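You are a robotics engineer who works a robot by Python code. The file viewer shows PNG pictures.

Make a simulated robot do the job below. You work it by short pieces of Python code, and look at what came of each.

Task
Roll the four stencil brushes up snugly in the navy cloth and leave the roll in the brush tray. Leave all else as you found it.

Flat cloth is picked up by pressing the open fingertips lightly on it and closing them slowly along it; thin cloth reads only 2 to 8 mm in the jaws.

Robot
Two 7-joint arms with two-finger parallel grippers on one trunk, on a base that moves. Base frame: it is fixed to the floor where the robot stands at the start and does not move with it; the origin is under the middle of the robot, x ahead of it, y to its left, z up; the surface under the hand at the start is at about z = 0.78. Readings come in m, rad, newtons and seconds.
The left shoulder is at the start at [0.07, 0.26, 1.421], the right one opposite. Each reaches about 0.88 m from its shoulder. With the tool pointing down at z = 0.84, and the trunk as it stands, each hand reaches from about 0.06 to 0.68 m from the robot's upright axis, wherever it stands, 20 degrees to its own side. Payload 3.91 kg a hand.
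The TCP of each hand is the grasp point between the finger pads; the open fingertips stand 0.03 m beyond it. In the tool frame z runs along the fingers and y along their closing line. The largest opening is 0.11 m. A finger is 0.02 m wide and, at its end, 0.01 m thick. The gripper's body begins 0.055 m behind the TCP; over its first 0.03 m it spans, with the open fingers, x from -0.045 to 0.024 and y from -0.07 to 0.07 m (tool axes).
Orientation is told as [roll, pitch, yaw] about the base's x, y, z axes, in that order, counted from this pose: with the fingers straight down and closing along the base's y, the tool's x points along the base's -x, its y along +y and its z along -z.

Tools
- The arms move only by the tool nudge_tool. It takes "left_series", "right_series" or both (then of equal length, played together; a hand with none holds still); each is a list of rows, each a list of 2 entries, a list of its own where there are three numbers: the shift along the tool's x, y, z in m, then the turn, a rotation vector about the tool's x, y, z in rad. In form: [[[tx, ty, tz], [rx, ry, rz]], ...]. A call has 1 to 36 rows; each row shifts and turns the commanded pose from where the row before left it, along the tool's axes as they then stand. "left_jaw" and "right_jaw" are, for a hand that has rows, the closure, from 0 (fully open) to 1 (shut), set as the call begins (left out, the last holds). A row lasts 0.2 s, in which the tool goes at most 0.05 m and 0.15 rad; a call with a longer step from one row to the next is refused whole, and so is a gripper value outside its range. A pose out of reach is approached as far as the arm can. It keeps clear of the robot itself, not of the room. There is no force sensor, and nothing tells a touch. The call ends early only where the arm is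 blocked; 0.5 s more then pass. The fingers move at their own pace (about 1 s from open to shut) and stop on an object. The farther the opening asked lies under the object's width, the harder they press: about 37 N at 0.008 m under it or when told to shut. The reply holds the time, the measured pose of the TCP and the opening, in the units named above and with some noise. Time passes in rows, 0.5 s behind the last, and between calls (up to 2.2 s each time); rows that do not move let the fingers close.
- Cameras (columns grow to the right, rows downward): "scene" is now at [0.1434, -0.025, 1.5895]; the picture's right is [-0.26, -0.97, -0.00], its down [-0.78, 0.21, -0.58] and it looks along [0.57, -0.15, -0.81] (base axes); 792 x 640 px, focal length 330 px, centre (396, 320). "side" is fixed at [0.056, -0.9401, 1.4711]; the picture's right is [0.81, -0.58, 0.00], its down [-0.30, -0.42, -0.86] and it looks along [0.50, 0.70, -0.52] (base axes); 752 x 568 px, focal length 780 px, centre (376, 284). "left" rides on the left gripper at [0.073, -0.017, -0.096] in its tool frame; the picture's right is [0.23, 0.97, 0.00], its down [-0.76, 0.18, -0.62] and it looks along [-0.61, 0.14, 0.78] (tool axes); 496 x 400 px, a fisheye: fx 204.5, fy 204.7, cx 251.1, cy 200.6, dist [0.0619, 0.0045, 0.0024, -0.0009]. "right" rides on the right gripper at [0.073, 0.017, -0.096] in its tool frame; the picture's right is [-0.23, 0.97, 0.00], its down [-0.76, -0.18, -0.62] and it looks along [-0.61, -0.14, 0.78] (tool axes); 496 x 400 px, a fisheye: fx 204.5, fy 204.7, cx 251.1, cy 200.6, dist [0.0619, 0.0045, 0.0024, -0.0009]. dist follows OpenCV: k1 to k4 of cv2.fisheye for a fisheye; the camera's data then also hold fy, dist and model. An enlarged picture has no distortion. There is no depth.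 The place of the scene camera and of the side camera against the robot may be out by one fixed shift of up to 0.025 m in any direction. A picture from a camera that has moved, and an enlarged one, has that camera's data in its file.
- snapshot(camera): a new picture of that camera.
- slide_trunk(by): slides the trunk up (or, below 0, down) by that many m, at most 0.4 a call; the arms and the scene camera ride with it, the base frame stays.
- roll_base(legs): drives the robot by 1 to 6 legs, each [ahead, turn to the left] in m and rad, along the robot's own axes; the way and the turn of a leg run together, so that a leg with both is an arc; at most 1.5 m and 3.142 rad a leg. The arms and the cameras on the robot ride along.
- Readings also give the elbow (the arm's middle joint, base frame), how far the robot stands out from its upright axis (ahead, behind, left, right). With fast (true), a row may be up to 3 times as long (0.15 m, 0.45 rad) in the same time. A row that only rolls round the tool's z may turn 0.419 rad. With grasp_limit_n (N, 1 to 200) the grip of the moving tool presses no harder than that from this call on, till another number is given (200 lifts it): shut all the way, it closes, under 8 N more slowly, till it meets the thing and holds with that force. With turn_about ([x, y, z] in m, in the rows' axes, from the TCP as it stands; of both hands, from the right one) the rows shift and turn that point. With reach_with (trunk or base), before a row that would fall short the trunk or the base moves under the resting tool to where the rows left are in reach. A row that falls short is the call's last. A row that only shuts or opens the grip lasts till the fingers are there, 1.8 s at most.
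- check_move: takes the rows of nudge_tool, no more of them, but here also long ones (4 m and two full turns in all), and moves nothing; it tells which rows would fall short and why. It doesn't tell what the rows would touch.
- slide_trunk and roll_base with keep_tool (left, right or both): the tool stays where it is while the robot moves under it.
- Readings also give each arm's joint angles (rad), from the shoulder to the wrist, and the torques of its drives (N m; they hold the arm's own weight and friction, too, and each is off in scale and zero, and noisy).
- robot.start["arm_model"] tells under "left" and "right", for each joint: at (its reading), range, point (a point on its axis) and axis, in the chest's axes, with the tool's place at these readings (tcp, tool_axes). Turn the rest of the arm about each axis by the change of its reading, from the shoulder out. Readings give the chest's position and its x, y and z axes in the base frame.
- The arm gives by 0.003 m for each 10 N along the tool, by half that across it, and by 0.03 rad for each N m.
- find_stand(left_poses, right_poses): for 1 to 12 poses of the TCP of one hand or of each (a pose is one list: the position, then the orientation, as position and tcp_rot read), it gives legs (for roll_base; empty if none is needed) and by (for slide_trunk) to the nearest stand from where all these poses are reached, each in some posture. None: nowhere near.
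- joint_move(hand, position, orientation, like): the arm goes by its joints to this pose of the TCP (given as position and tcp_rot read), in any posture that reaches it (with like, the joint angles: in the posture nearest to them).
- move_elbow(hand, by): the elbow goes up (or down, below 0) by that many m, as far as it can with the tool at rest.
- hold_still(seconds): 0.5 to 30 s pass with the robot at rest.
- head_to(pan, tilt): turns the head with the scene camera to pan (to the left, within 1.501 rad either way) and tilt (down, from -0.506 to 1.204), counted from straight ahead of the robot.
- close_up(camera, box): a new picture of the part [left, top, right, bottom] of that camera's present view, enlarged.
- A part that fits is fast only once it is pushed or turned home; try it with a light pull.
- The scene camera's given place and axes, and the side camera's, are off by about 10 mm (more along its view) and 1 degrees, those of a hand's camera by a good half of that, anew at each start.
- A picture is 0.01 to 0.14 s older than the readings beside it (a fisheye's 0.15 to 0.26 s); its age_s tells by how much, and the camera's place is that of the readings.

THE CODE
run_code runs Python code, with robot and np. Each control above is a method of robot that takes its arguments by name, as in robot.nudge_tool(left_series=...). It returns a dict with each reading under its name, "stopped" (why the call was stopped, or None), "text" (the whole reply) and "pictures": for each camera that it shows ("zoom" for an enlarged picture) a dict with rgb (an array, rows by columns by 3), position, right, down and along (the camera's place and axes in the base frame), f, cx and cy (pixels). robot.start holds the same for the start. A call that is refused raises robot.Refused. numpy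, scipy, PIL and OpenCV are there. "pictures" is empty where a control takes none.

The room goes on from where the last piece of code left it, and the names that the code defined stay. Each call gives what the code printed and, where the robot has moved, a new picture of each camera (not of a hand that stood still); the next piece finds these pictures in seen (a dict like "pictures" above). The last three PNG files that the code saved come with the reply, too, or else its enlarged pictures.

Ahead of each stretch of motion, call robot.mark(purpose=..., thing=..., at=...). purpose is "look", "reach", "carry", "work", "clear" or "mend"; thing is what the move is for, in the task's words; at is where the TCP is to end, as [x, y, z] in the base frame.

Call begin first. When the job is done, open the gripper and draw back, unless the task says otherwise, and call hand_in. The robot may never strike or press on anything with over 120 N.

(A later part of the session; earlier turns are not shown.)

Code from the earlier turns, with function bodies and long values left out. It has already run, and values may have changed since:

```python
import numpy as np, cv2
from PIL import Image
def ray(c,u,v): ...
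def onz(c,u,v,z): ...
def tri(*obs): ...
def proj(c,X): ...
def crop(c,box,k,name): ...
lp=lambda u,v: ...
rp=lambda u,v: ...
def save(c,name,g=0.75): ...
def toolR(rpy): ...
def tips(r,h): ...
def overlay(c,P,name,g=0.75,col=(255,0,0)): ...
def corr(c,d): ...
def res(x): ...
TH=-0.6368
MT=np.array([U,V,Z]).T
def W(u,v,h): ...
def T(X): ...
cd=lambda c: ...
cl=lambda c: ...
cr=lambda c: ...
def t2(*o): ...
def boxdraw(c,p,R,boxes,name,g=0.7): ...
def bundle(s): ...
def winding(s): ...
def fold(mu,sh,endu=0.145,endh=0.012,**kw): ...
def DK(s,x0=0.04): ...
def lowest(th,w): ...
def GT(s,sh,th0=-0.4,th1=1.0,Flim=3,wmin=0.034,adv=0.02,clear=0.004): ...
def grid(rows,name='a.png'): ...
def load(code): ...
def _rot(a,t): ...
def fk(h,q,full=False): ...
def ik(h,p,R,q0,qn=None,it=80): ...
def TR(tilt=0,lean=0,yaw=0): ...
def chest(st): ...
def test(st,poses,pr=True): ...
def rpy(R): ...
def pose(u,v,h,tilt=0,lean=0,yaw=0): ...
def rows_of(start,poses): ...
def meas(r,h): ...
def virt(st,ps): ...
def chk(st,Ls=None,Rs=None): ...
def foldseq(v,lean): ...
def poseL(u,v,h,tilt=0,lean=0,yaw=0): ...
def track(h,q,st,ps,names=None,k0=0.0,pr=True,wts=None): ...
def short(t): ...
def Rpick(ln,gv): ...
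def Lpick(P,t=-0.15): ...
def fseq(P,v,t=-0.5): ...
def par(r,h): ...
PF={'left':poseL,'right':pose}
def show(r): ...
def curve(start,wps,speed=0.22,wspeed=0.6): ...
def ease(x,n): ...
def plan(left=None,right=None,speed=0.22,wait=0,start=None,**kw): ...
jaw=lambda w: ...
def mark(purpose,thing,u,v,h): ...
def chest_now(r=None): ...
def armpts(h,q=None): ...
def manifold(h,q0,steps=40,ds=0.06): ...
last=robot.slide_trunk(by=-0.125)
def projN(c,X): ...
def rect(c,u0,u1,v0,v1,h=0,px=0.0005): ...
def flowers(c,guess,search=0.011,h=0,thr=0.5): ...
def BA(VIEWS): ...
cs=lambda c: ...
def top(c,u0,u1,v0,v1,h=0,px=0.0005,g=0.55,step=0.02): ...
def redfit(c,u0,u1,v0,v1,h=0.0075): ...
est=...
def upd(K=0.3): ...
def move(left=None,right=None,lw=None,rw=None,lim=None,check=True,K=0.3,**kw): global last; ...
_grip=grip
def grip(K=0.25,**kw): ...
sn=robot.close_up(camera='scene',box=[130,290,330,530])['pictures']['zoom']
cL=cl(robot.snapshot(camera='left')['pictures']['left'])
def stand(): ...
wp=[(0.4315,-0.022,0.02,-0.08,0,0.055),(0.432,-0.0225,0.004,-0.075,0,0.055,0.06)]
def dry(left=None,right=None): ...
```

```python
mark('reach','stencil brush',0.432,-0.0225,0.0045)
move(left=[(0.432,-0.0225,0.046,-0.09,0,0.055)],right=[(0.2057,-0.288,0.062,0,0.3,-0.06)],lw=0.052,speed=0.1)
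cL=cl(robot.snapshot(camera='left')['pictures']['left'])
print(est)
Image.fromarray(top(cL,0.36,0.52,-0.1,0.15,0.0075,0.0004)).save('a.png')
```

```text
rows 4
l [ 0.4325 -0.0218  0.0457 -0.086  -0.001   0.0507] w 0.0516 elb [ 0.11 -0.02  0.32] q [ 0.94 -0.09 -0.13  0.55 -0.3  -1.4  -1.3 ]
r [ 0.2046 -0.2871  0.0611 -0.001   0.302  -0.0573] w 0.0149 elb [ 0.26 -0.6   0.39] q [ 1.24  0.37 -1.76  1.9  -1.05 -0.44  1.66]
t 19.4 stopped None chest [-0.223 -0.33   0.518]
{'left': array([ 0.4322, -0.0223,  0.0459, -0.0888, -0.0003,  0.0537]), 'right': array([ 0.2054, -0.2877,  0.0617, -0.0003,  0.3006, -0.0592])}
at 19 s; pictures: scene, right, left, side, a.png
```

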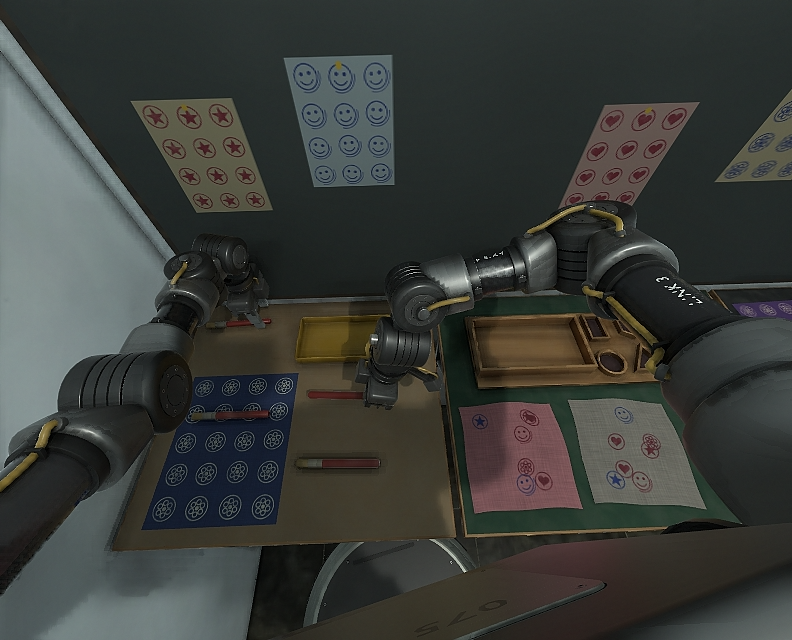

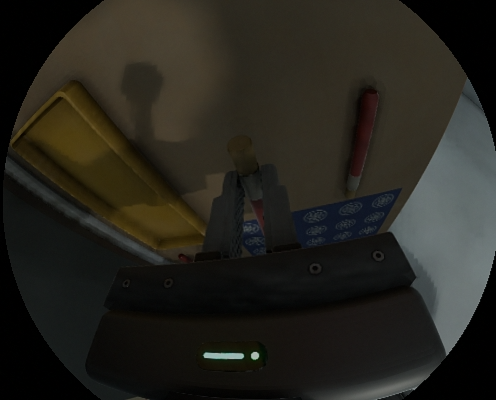

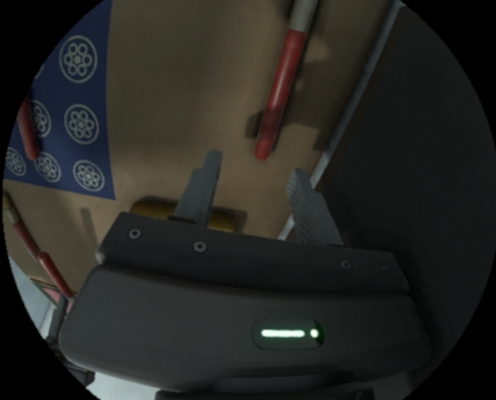

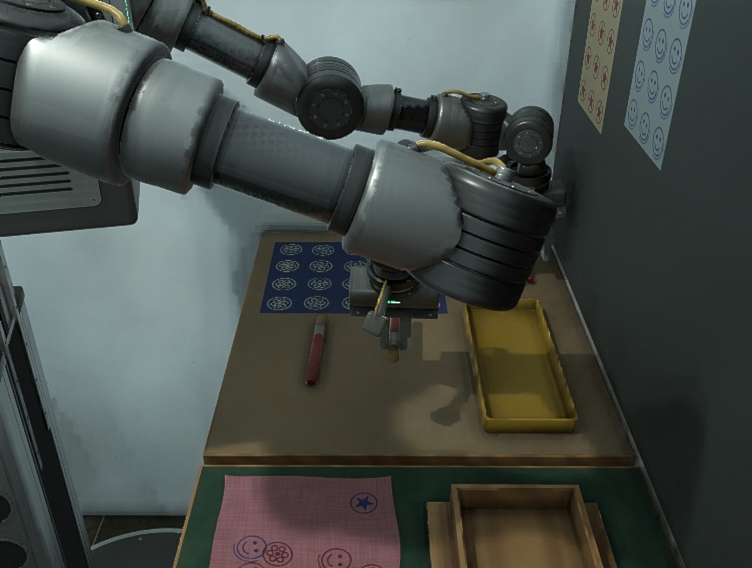

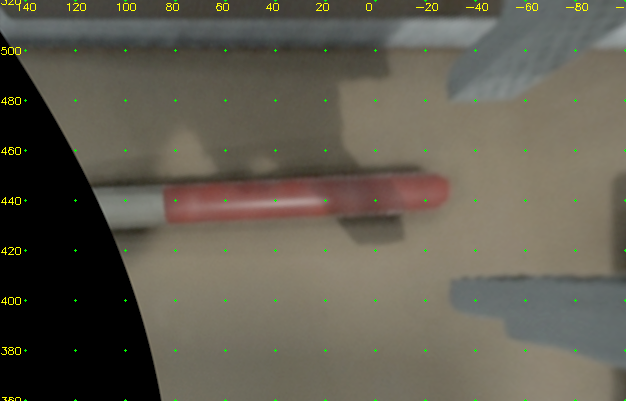

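```python
def trunk(by,**kw):
    global last
    last=robot.slide_trunk(by=by,**kw);show(last)
    for h in est:
        if kw.get('keep_tool') not in(h,'both'):est[h][2]+=by
    upd(0.4)
trunk(-0.0425)
grip(lw=0,lim=30)
zl=robot.close_up(camera='left',box=[190,40,360,230])['pictures']['zoom']
```

```text
l [ 0.4313 -0.0236  0.0042 -0.086  -0.001   0.0507] w 0.0516 elb [ 0.11 -0.03  0.28] q [ 0.94 -0.09 -0.12  0.55 -0.29 -1.4  -1.31]
r [ 0.2053 -0.2874  0.0194 -0.001   0.302  -0.0573] w 0.0149 elb [ 0.26 -0.6   0.35] q [ 1.24  0.37 -1.76  1.9  -1.05 -0.44  1.67]
t 20.6 stopped None chest [-0.223 -0.33   0.474]
l [ 0.4314 -0.022   0.0017 -0.086  -0.003   0.0519] w 0.0143 elb [ 0.11 -0.03  0.28] q [ 0.94 -0.09 -0.12  0.55 -0.29 -1.4  -1.31]
r [ 0.2055 -0.2872  0.0192 -0.001   0.302  -0.0573] w 0.0149 elb [ 0.26 -0.6   0.35] q [ 1.24  0.37 -1.76  1.9  -1.05 -0.44  1.67]
t 22.2 stopped None chest [-0.223 -0.33   0.474]
at 22 s; pictures: scene, right, left, side, 151_zoom.png
```

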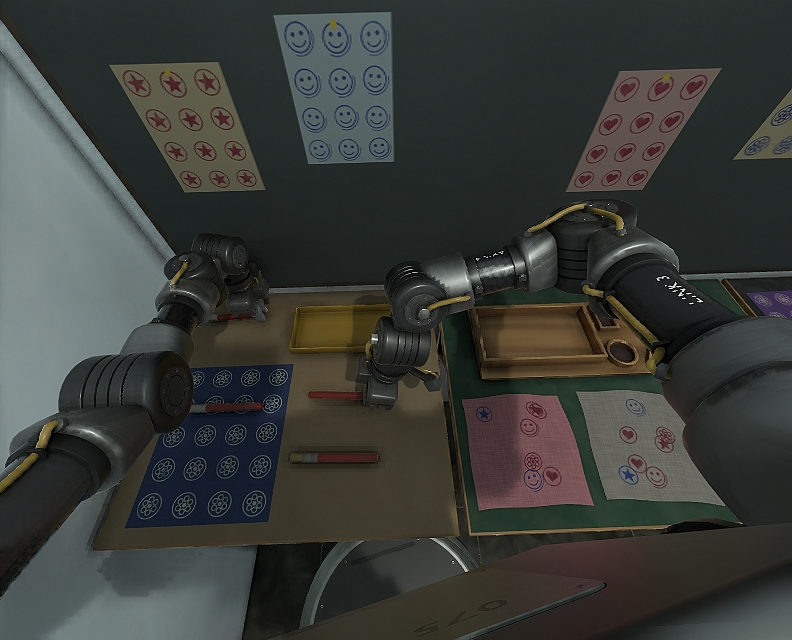

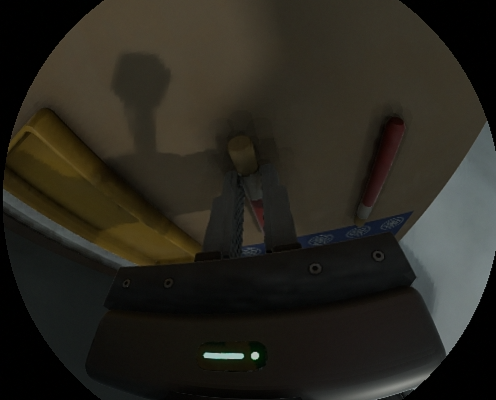

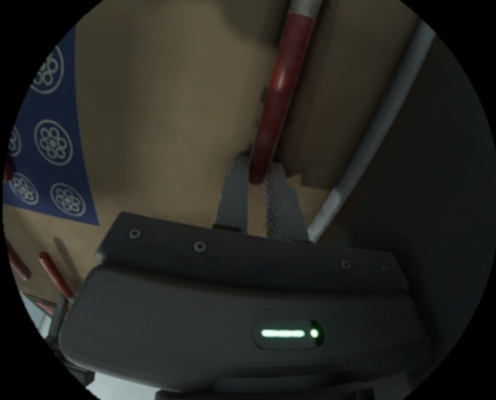

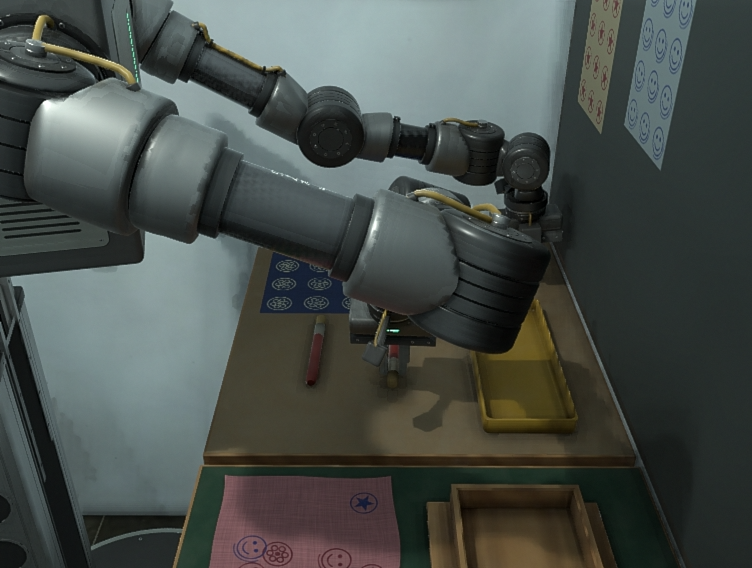

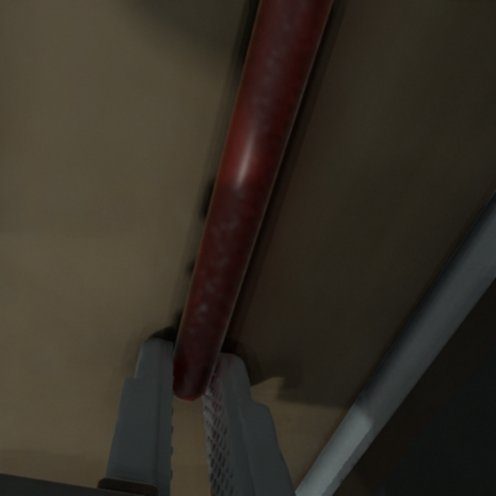

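```python
hp=est['left'][2];print(est)
mark('carry','stencil brush',0.183,-0.084,0.006)
trunk(0.05)
move(left=[(0.30,-0.06,0.045,-0.11,0,0.02),(0.19,-0.083,0.034,-0.12,0,0),(0.179,-0.084,0.016,-0.09,0,0,0.06)],speed=0.18)
zl=robot.close_up(camera='left',box=[200,20,390,230])['pictures']['zoom']
sn=robot.close_up(camera='scene',box=[170,360,310,470])['pictures']['zoom']
cL=cl(robot.snapshot(camera='left')['pictures']['left'])
save(zl,'a.png',0.55);save(sn,'b.png',0.6)
Image.fromarray(top(cL,0.14,0.31,-0.13,0.1,0.009,0.0004)).save('c.png')
```

```text
{'left': array([ 0.4317, -0.0226,  0.0032, -0.0873, -0.0012,  0.0523]), 'right': array([ 0.2054, -0.2875,  0.0192, -0.0007,  0.3014, -0.0581])}
l [ 0.432  -0.023   0.0533 -0.086  -0.003   0.0519] w 0.0142 elb [ 0.11 -0.03  0.33] q [ 0.94 -0.1  -0.12  0.56 -0.27 -1.41 -1.32]
r [ 0.2053 -0.2866  0.0683  0.001   0.302  -0.0567] w 0.0149 elb [ 0.26 -0.6   0.4 ] q [ 1.24  0.37 -1.76  1.9  -1.05 -0.44  1.67]
t 23.5 stopped None chest [-0.224 -0.332  0.524]
rows 10
l [ 0.1796 -0.0838  0.0145 -0.099   0.006   0.006 ] w 0.0142 elb [-0.14 -0.1   0.16] q [ 0.09 -0.13 -0.1   1.82 -0.43 -1.85 -1.28]
r [ 0.2052 -0.2867  0.0687 -0.001   0.302  -0.0573] w 0.0149 elb [ 0.26 -0.6   0.4 ] q [ 1.24  0.37 -1.76  1.9  -1.05 -0.44  1.67]
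t 25.9 stopped None chest [-0.223 -0.33   0.524]
at 26 s; pictures: scene, right, left, side, a.png, b.png, c.png
```

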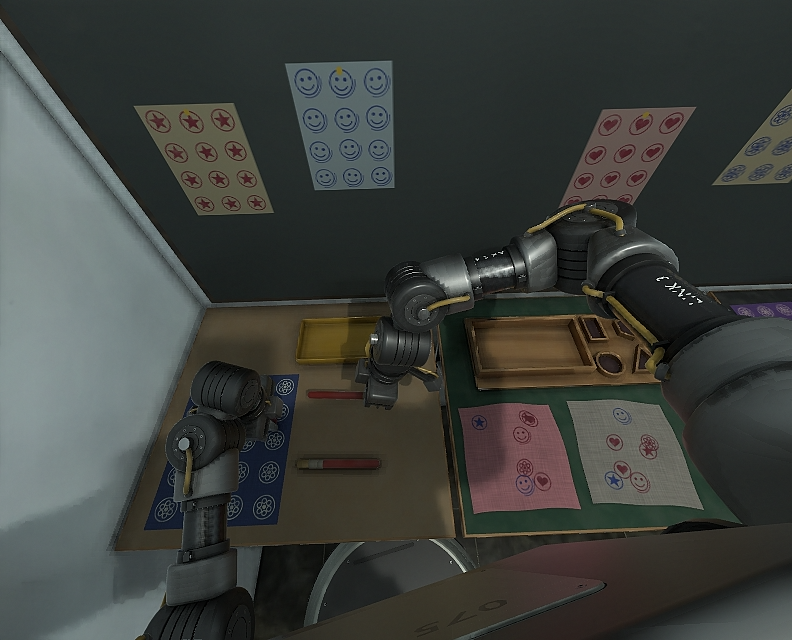

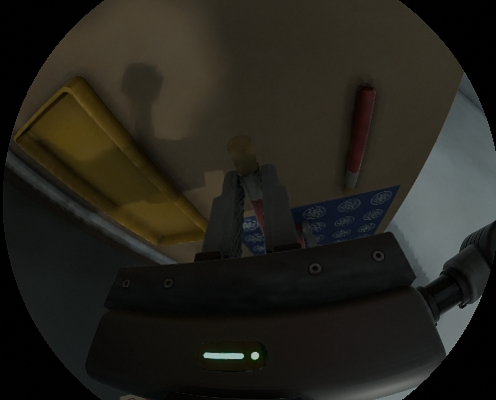

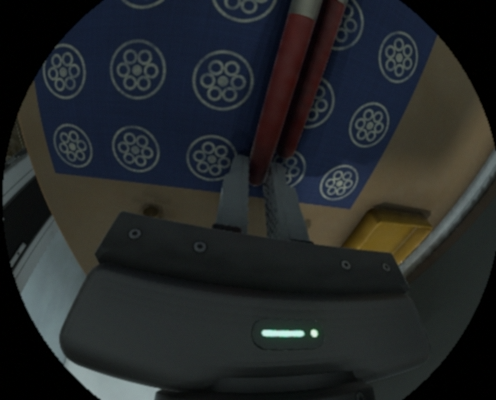

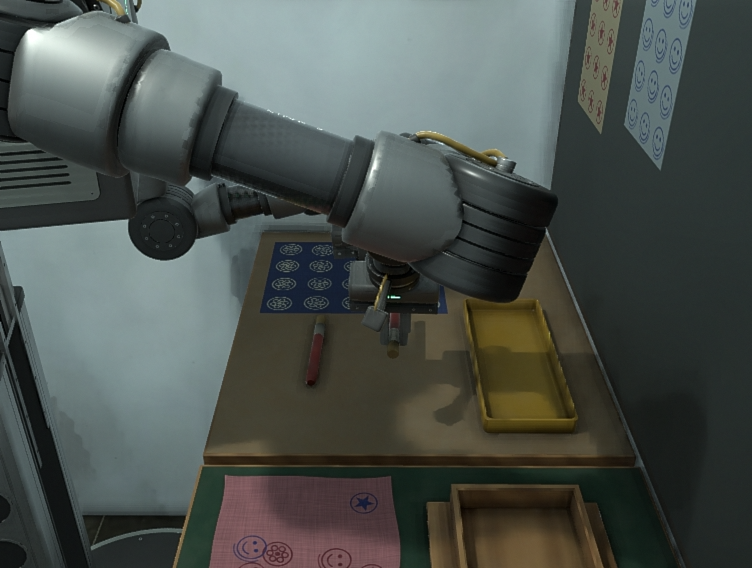

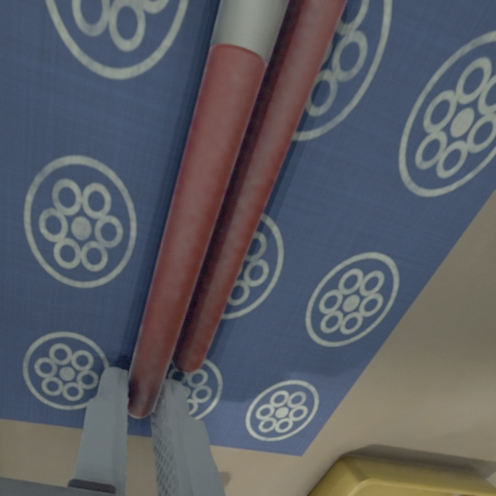

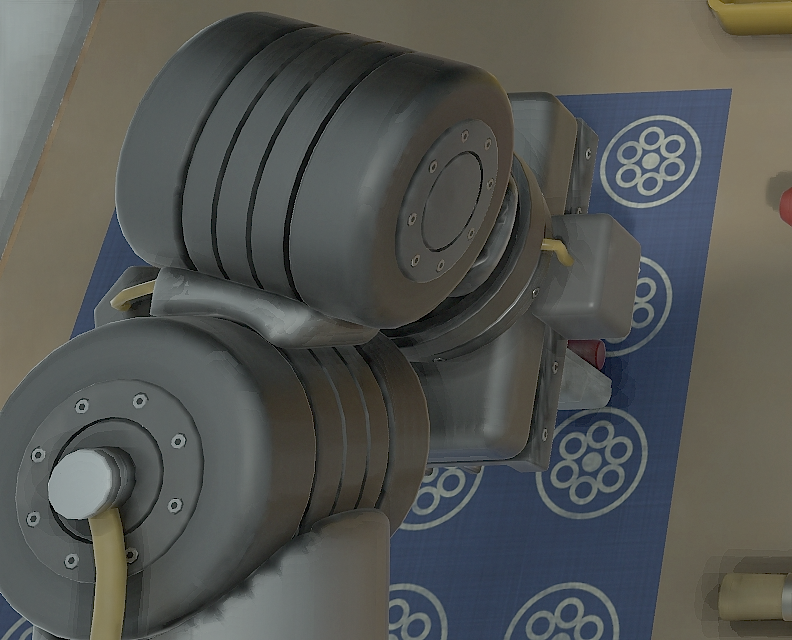

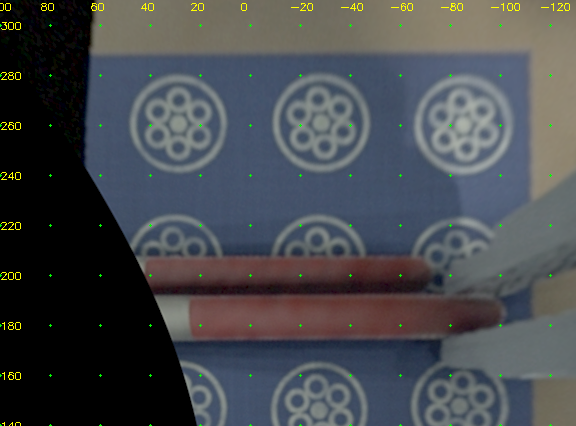

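```python
print(est['left'])
move(left=[(0.1838,-0.086,0.0058,-0.04,0,0.002)],speed=0.03)
grip(lw=0.022)
zl=robot.close_up(camera='left',box=[200,20,390,230])['pictures']['zoom']
cL=cl(robot.snapshot(camera='left')['pictures']['left'])
save(zl,'a.png',0.55)
Image.fromarray(top(cL,0.14,0.25,-0.11,0.06,0.009,0.00025,step=0.01)).save('c.png')
```

```text
[ 0.1792 -0.084   0.0156 -0.0927  0.0018  0.0018]
rows 4
l [ 0.1831 -0.0862  0.0061 -0.04    0.003   0.0045] w 0.0142 elb [-0.12 -0.1   0.16] q [ 0.13 -0.14 -0.1   1.74 -0.42 -1.87 -1.28]
r [ 0.2053 -0.2866  0.0687 -0.001   0.302  -0.0573] w 0.0149 elb [ 0.26 -0.6   0.4 ] q [ 1.24  0.37 -1.76  1.9  -1.05 -0.44  1.67]
t 27.0 stopped None chest [-0.223 -0.33   0.524]
l [ 0.1838 -0.0858  0.0047 -0.043   0.002   0.0045] w 0.0221 elb [-0.12 -0.1   0.16] q [ 0.13 -0.14 -0.1   1.74 -0.42 -1.87 -1.28]
r [ 0.2052 -0.2867  0.0687 -0.001   0.302  -0.0573] w 0.0149 elb [ 0.26 -0.6   0.4 ] q [ 1.24  0.37 -1.76  1.9  -1.05 -0.44  1.67]
t 27.9 stopped None chest [-0.223 -0.33   0.524]
at 28 s; pictures: scene, left, side, a.png, c.png
```

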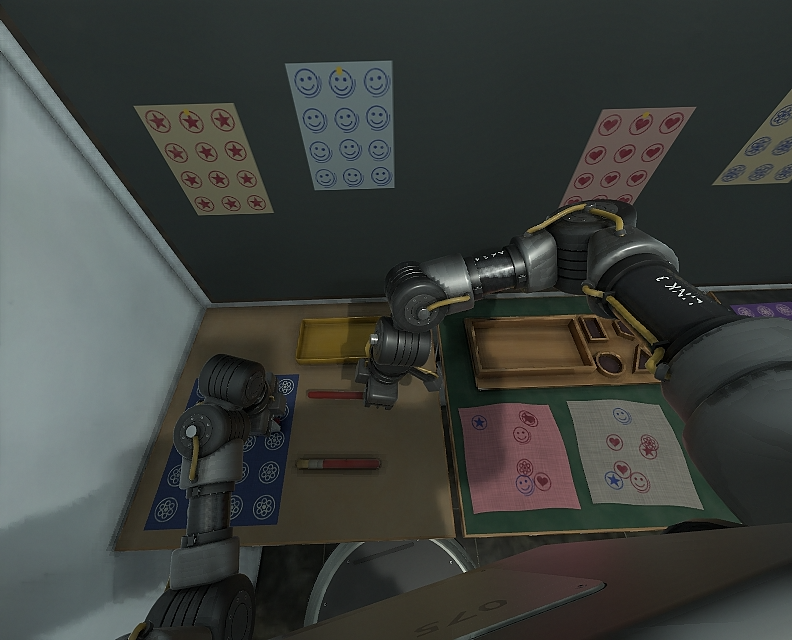

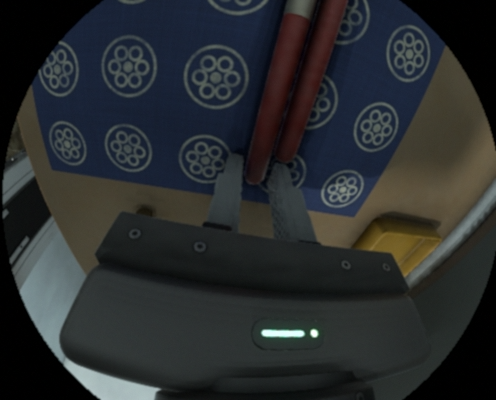

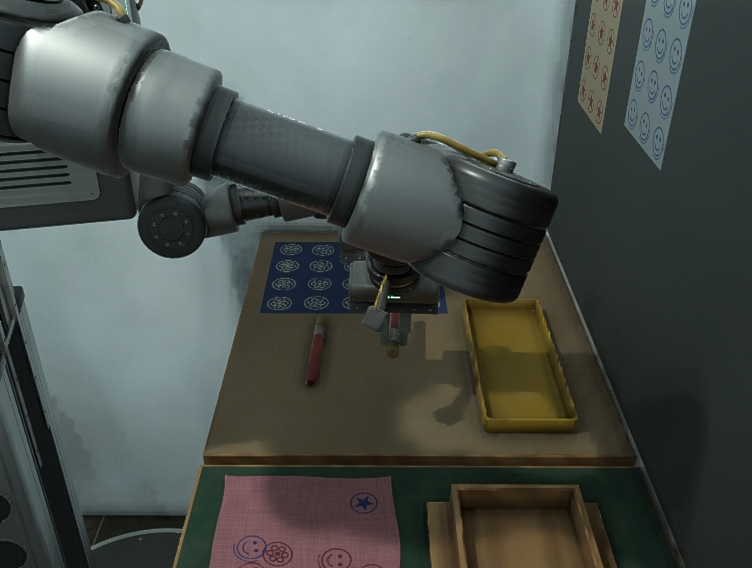

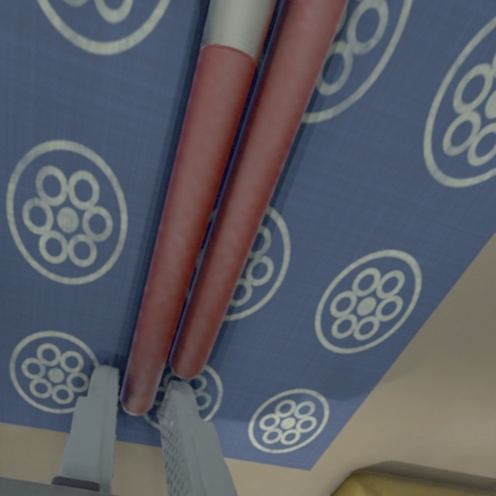

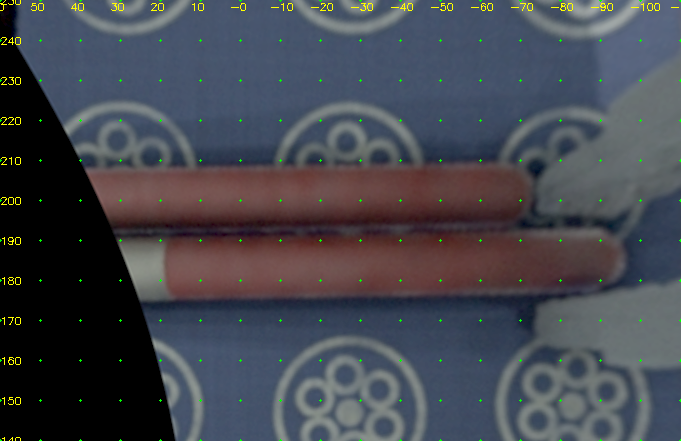

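```python
print(est)
mark('carry','stencil brush',0.1928,-0.043,0.021)
move(left=[(0.1835,-0.087,0.028,-0.1,0,0,0.08),(0.22,-0.06,0.05,-0.14,0,0),(0.32,0.02,0.07,-0.1,0,0),(0.335,0.03,0.072,-0.08,0,0)],
     right=[(0.205,-0.28,0.068,0,0.3,-0.05,0.012),(0.196,-0.10,0.055,0,0.3,-0.01),(0.1928,-0.045,0.038,0,0.3,-0.003),(0.1928,-0.043,0.029,0,0.3,-0.003,0.04)],speed=0.2)
zl=robot.close_up(camera='left',box=[0,60,160,220])['pictures']['zoom']
zr=robot.close_up(camera='right',box=[180,100,320,240])['pictures']['zoom']
sn=robot.close_up(camera='scene',box=[170,360,310,470])['pictures']['zoom']
save(zl,'a.png',0.55);save(zr,'b.png',0.5);save(sn,'c.png',0.6)
```

```text
{'left': array([ 0.1836, -0.086 ,  0.0056, -0.0407,  0.0012,  0.0032]), 'right': array([ 0.2053, -0.2868,  0.0687, -0.0006,  0.3019, -0.0574])}
rows 12
l [ 0.3351  0.0314  0.0722 -0.081   0.002  -0.0056] w 0.0221 elb [ 0.02 -0.03  0.23] q [ 0.6  -0.06  0.1   1.28 -0.39 -1.8  -1.48]
r [ 0.1929 -0.0417  0.0292 -0.001   0.301  -0.0043] w 0.0149 elb [ 0.19 -0.35  0.38] q [ 1.17 -0.31 -1.78  0.96 -0.98 -0.24  1.43]
t 30.8 stopped None chest [-0.223 -0.33   0.525]
at 31 s; pictures: scene, right, left, side, a.png, b.png, c.png
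```

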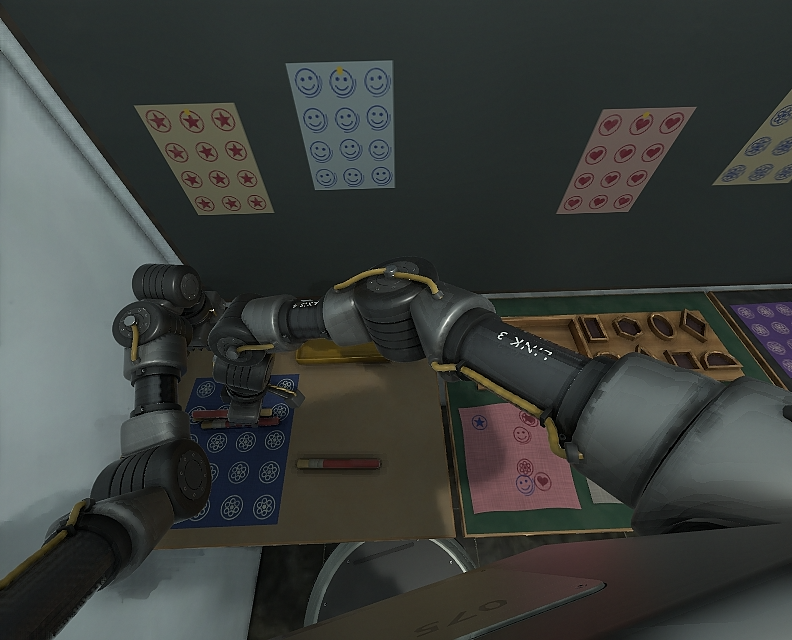

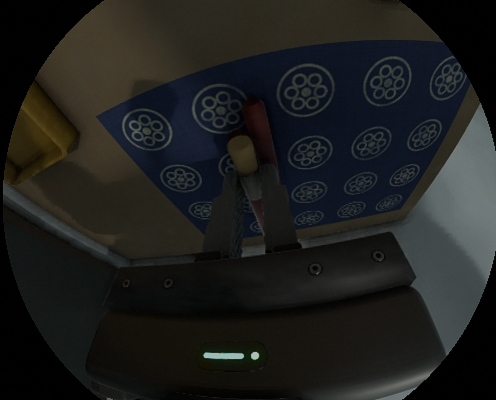

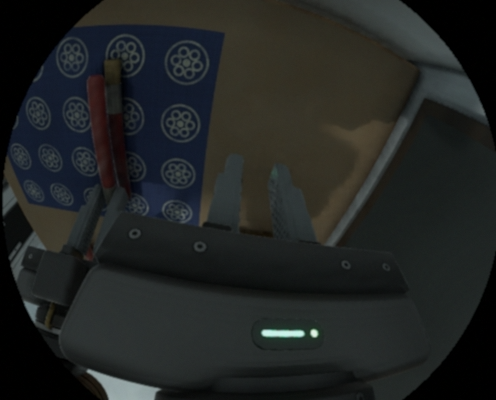

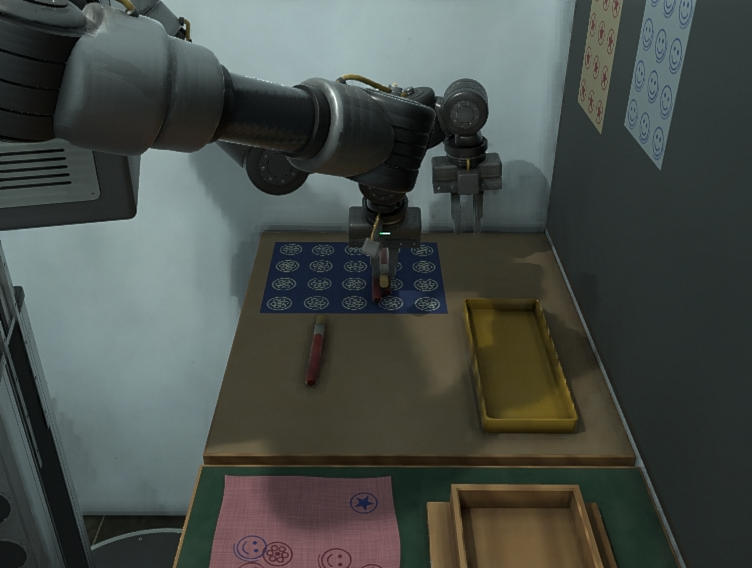

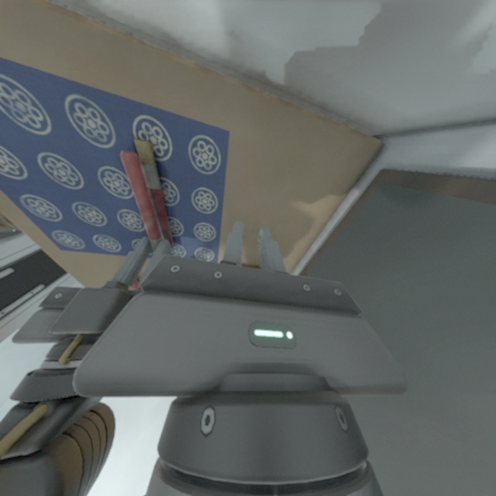

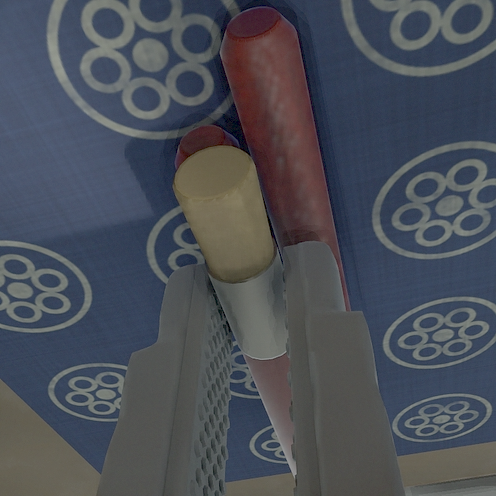

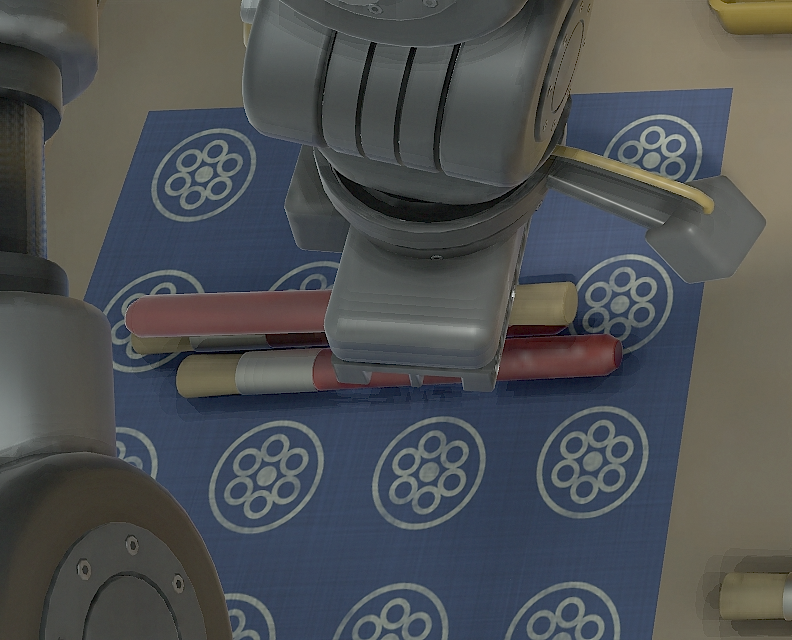

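```python
zd=robot.close_up(camera='side',box=[325,225,450,320])['pictures']['zoom'];save(zd,'a.png',0.55)
Image.fromarray(np.vstack([top(cs(sn),0.16,0.23,-0.11,0.11,h,0.00025,step=0.01) for h in(0.009,0.032)])).save('b.png')
print('Mi butt',t2((cr(zr),253,23),(cs(sn),619,355)),'Tp tip',t2((cr(zr),213,171),(cs(sn),573,302)))
```

```text
Mi butt [ 0.1806 -0.0952  0.015   0.0005] Tp tip [ 0.1921 -0.0838  0.0382  0.0002]
at 31 s; pictures: a.png, b.png
```

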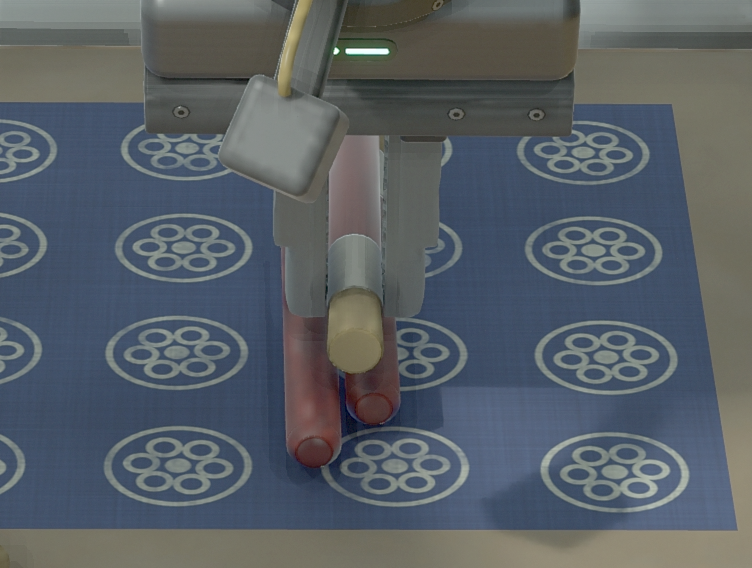

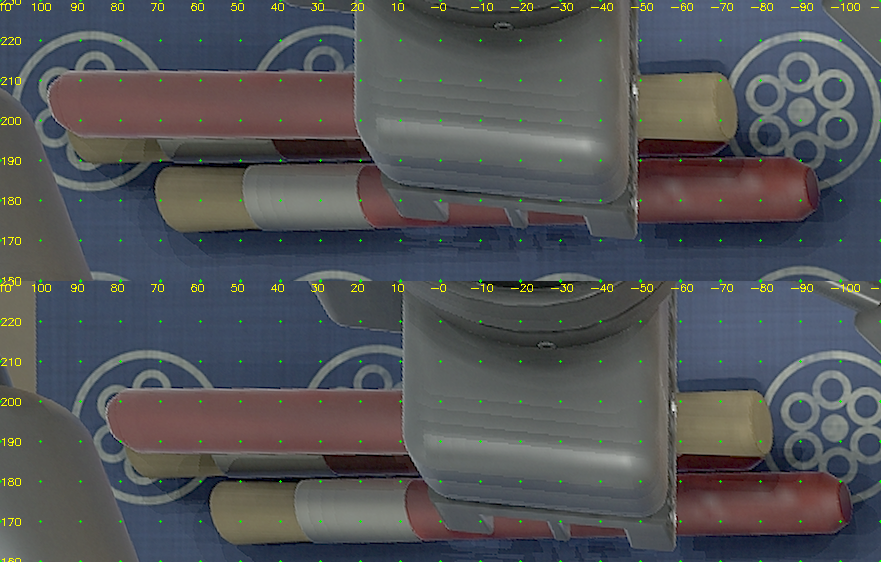

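```python
zl=robot.close_up(camera='left',box=[70,45,140,115])['pictures']['zoom'];save(zl,'a.png',0.55)
zl2=robot.close_up(camera='left',box=[70,150,150,230])['pictures']['zoom'];save(zl2,'b.png',0.55)
for n,uv,v in[('Mi',(314,452),-0.0955),('F',(373,408),-0.072),('Tp',(355,350),-0.083),('fing',(305,317),-0.052)]:
    p,d=ray(cd(zd),*uv);p=T(p);d=MT.T@d;print(n,p+d*(v-p[1])/d[1])
```

```text
Mi [ 0.1828 -0.0955  0.0104]
F [ 0.1991 -0.072   0.0098]
Tp [ 0.1938 -0.083   0.0351]
fing [ 0.1803 -0.052   0.0269]
at 31 s; pictures: a.png, b.png
```

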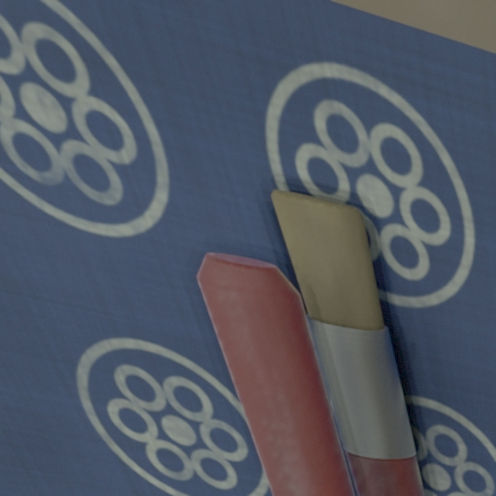

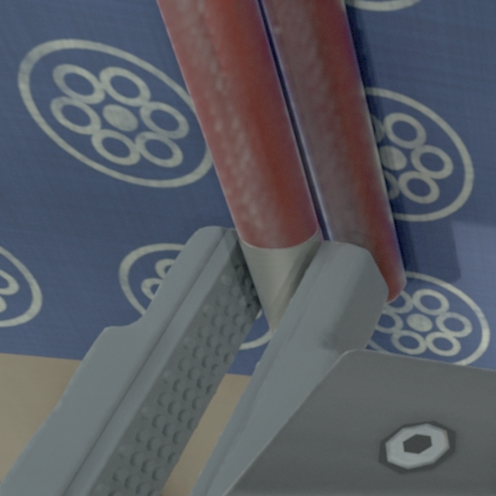

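```python
def onu(c,uv,u):
    p,d=ray(c,*uv);p=T(p);d=MT.T@d;return p+d*(u-p[0])/d[0]
print('Tp',onu(cl(zl),(250,290),0.1942),onu(cl(zl2),(278,232),0.194))
print('F',onu(cl(zl),(320,210),0.197),onu(cl(zl2),(306,0),0.1985),onu(cl(zl2),(364,240),0.199))
print(est['right'])
```

```text
Tp [0.1942 0.0737 0.033 ] [ 0.194  -0.0332  0.033 ]
F [0.197  0.0882 0.008 ] [0.1985 0.0151 0.0078] [ 0.199  -0.0521  0.008 ]
[ 0.1928 -0.0426  0.0291 -0.0003  0.3003 -0.0034]
at 31 s; pictures: none, as the robot has not moved
```

```python
move(right=[(0.1892,-0.043,0.0194,0,0.284,0.012)],speed=0.025)
grip(rw=0.0205)
zd=robot.close_up(camera='side',box=[325,225,450,320])['pictures']['zoom'];save(zd,'a.png',0.55)
```

```text
rows 4
l [ 0.3351  0.0307  0.0721 -0.081   0.002  -0.0046] w 0.0221 elb [ 0.02 -0.03  0.23] q [ 0.6  -0.06  0.1   1.28 -0.39 -1.8  -1.48]
r [ 0.1889 -0.0442  0.0191  0.001   0.286   0.0133] w 0.0149 elb [ 0.18 -0.35  0.38] q [ 1.16 -0.33 -1.8   0.92 -0.98 -0.22  1.41]
t 32.1 stopped None chest [-0.222 -0.33   0.524]
l [ 0.3358  0.0298  0.0725 -0.081   0.002  -0.0046] w 0.0221 elb [ 0.02 -0.03  0.23] q [ 0.6  -0.06  0.1   1.28 -0.39 -1.8  -1.48]
r [ 0.1892 -0.0444  0.0191 -0.001   0.283   0.0117] w 0.021 elb [ 0.18 -0.35  0.38] q [ 1.16 -0.33 -1.8   0.92 -0.98 -0.22  1.41]
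t 32.8 stopped None chest [-0.222 -0.33   0.524]
at 33 s; pictures: scene, right, side, a.png
```

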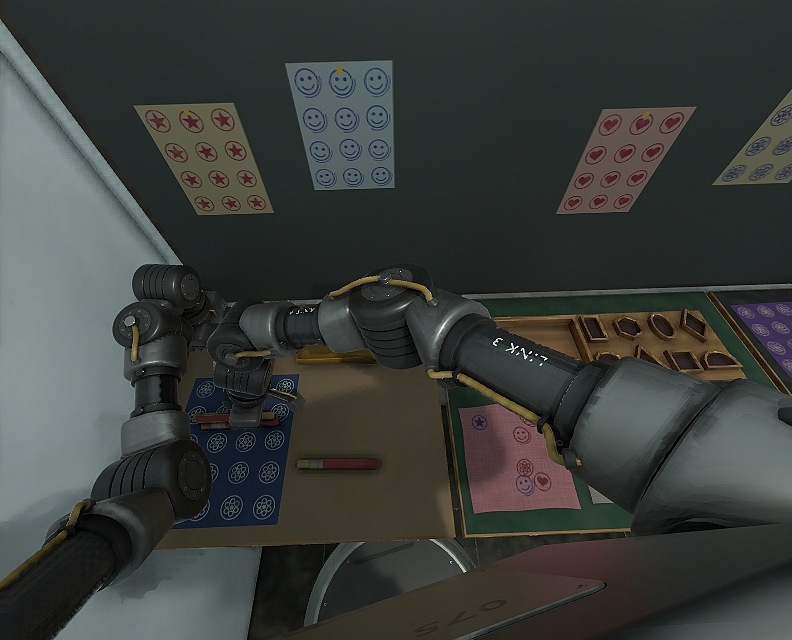

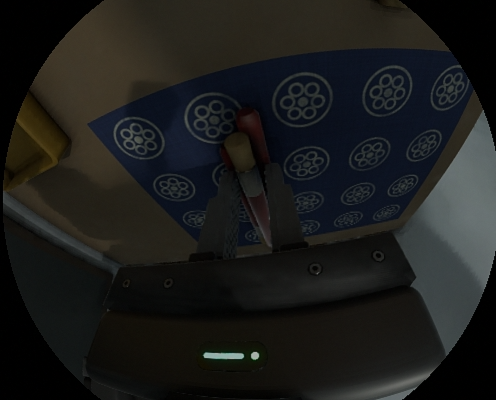

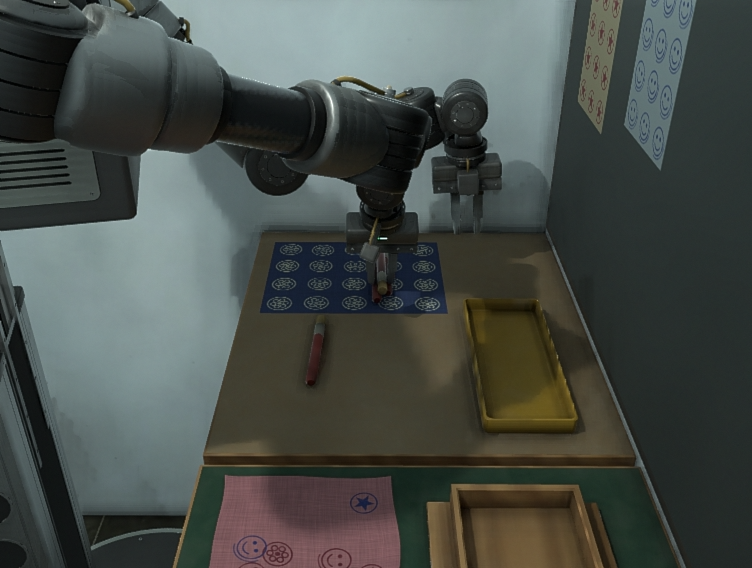

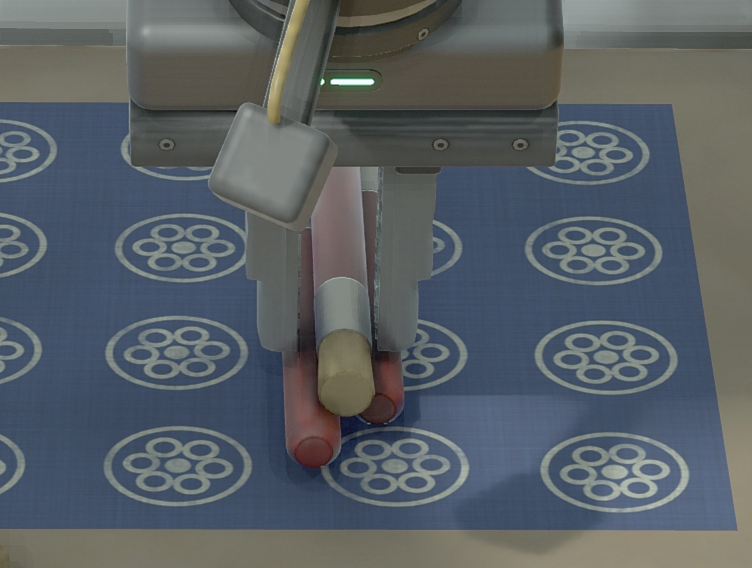

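```python
mark('reach','stencil brush',0.0927,-0.262,0.0045)
move(right=[(0.1892,-0.047,0.042,0,0.29,0.01,0.07),(0.17,-0.09,0.055,0,0.3,0),(0.098,-0.245,0.04,0,0.3,-0.03),(0.0927,-0.263,0.024,0,0.3,-0.03,0.1)],rw=0.032,speed=0.22)
cR=cr(robot.snapshot(camera='right')['pictures']['right'])
print(redfit(cR,0.07,0.12,-0.32,-0.13))
zd=robot.close_up(camera='side',box=[325,225,450,320])['pictures']['zoom'];save(zd,'a.png',0.55)
```

```text
rows 10
l [ 0.3359  0.0297  0.0726 -0.081   0.002  -0.0046] w 0.0221 elb [ 0.02 -0.03  0.23] q [ 0.6  -0.06  0.1   1.28 -0.39 -1.8  -1.48]
r [ 0.0915 -0.2619  0.0246 -0.0038  0.299  -0.0292] w 0.0317 elb [ 0.23 -0.54  0.34] q [ 1.08  0.2  -1.84  1.99 -1.09 -0.71  1.86]
t 35.1 stopped None chest [-0.222 -0.33   0.524]
{'slope': np.float64(0.0359), 'u0': np.float64(0.1035), 'vmin': np.float64(-0.3093), 'vmax': np.float64(-0.1868), 'w': np.float64(0.0128)}
at 35 s; pictures: scene, right, side, a.png
```

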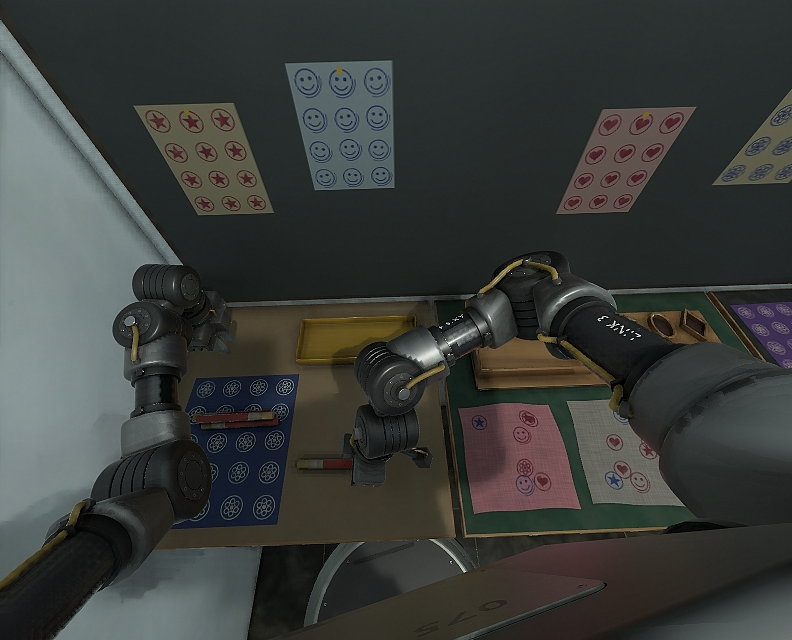

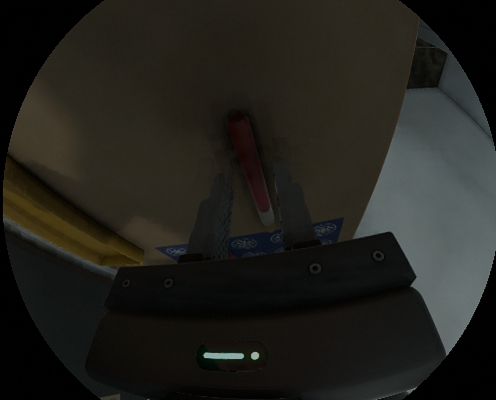

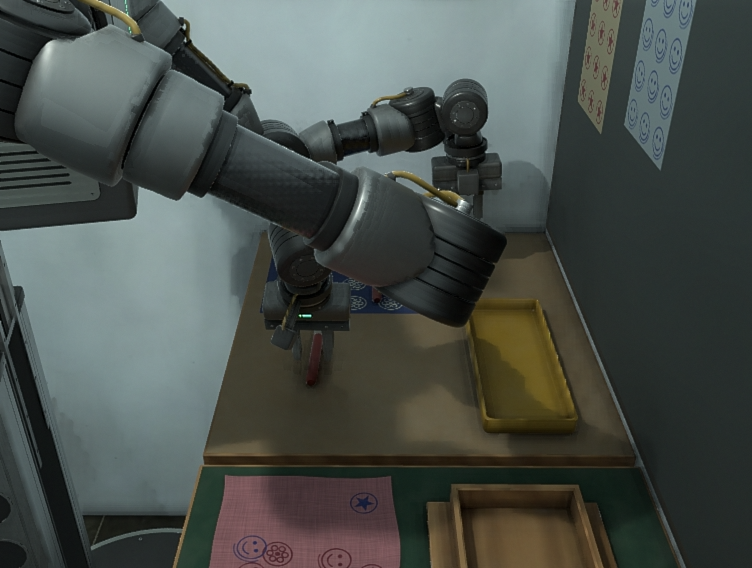

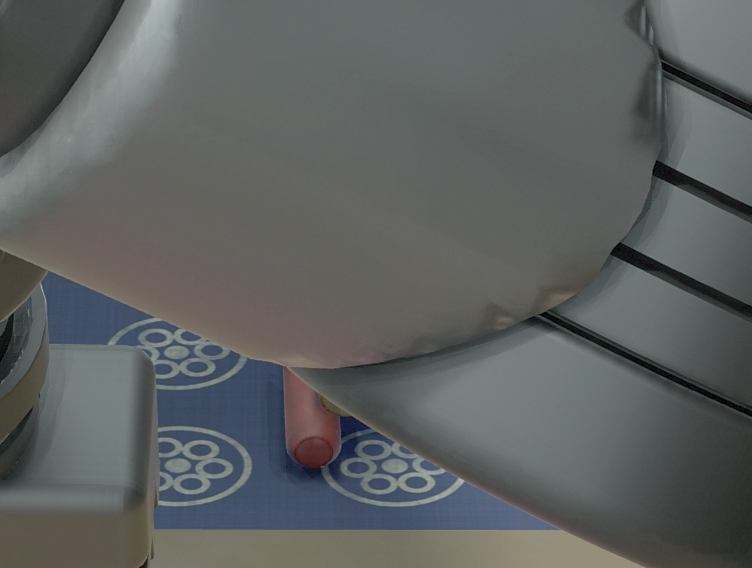

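```python
move(right=[(0.0935,-0.263,0.0055,0,0.3,-0.033)],speed=0.06)
grip(rw=0,lim=20)
mark('carry','stencil brush',0.153,-0.042,0.008)
move(right=[(0.097,-0.255,0.025,0,0.3,-0.03,0.1),(0.135,-0.12,0.035,0,0.3,0),(0.151,-0.045,0.022,0,0.3,0.013),(0.1525,-0.042,0.008,0,0.3,0.013,0.045)],speed=0.2)
zd=robot.close_up(camera='side',box=[310,225,435,320])['pictures']['zoom'];save(zd,'a.png',0.55)
```

```text
rows 3
l [ 0.3358  0.0297  0.0725 -0.081   0.003  -0.0046] w 0.0221 elb [ 0.02 -0.03  0.23] q [ 0.6  -0.06  0.1   1.28 -0.39 -1.8  -1.48]
r [ 0.0928 -0.2635  0.0076 -0.0038  0.299  -0.0292] w 0.0317 elb [ 0.23 -0.55  0.33] q [ 1.05  0.22 -1.87  1.94 -1.02 -0.72  1.77]
t 36.0 stopped None chest [-0.224 -0.331  0.525]
l [ 0.3358  0.0297  0.0725 -0.081   0.002  -0.0046] w 0.0221 elb [ 0.03 -0.03  0.23] q [ 0.6  -0.06  0.1   1.28 -0.39 -1.8  -1.48]
r [ 0.0923 -0.2634  0.0073  0.0019  0.298  -0.0304] w 0.0149 elb [ 0.23 -0.55  0.33] q [ 1.05  0.22 -1.86  1.94 -1.02 -0.71  1.77]
t 37.4 stopped None chest [-0.224 -0.331  0.525]
rows 10
l [ 0.3362  0.0301  0.0725 -0.081   0.002  -0.0046] w 0.0221 elb [ 0.02 -0.03  0.23] q [ 0.6  -0.07  0.1   1.28 -0.39 -1.81 -1.48]
r [ 0.1532 -0.0417  0.0073  0.001   0.3     0.0113] w 0.0147 elb [ 0.17 -0.35  0.36] q [ 1.12 -0.33 -1.81  1.02 -0.95 -0.3   1.47]
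t 39.8 stopped None chest [-0.222 -0.33   0.523]
at 40 s; pictures: scene, right, side, a.png
```

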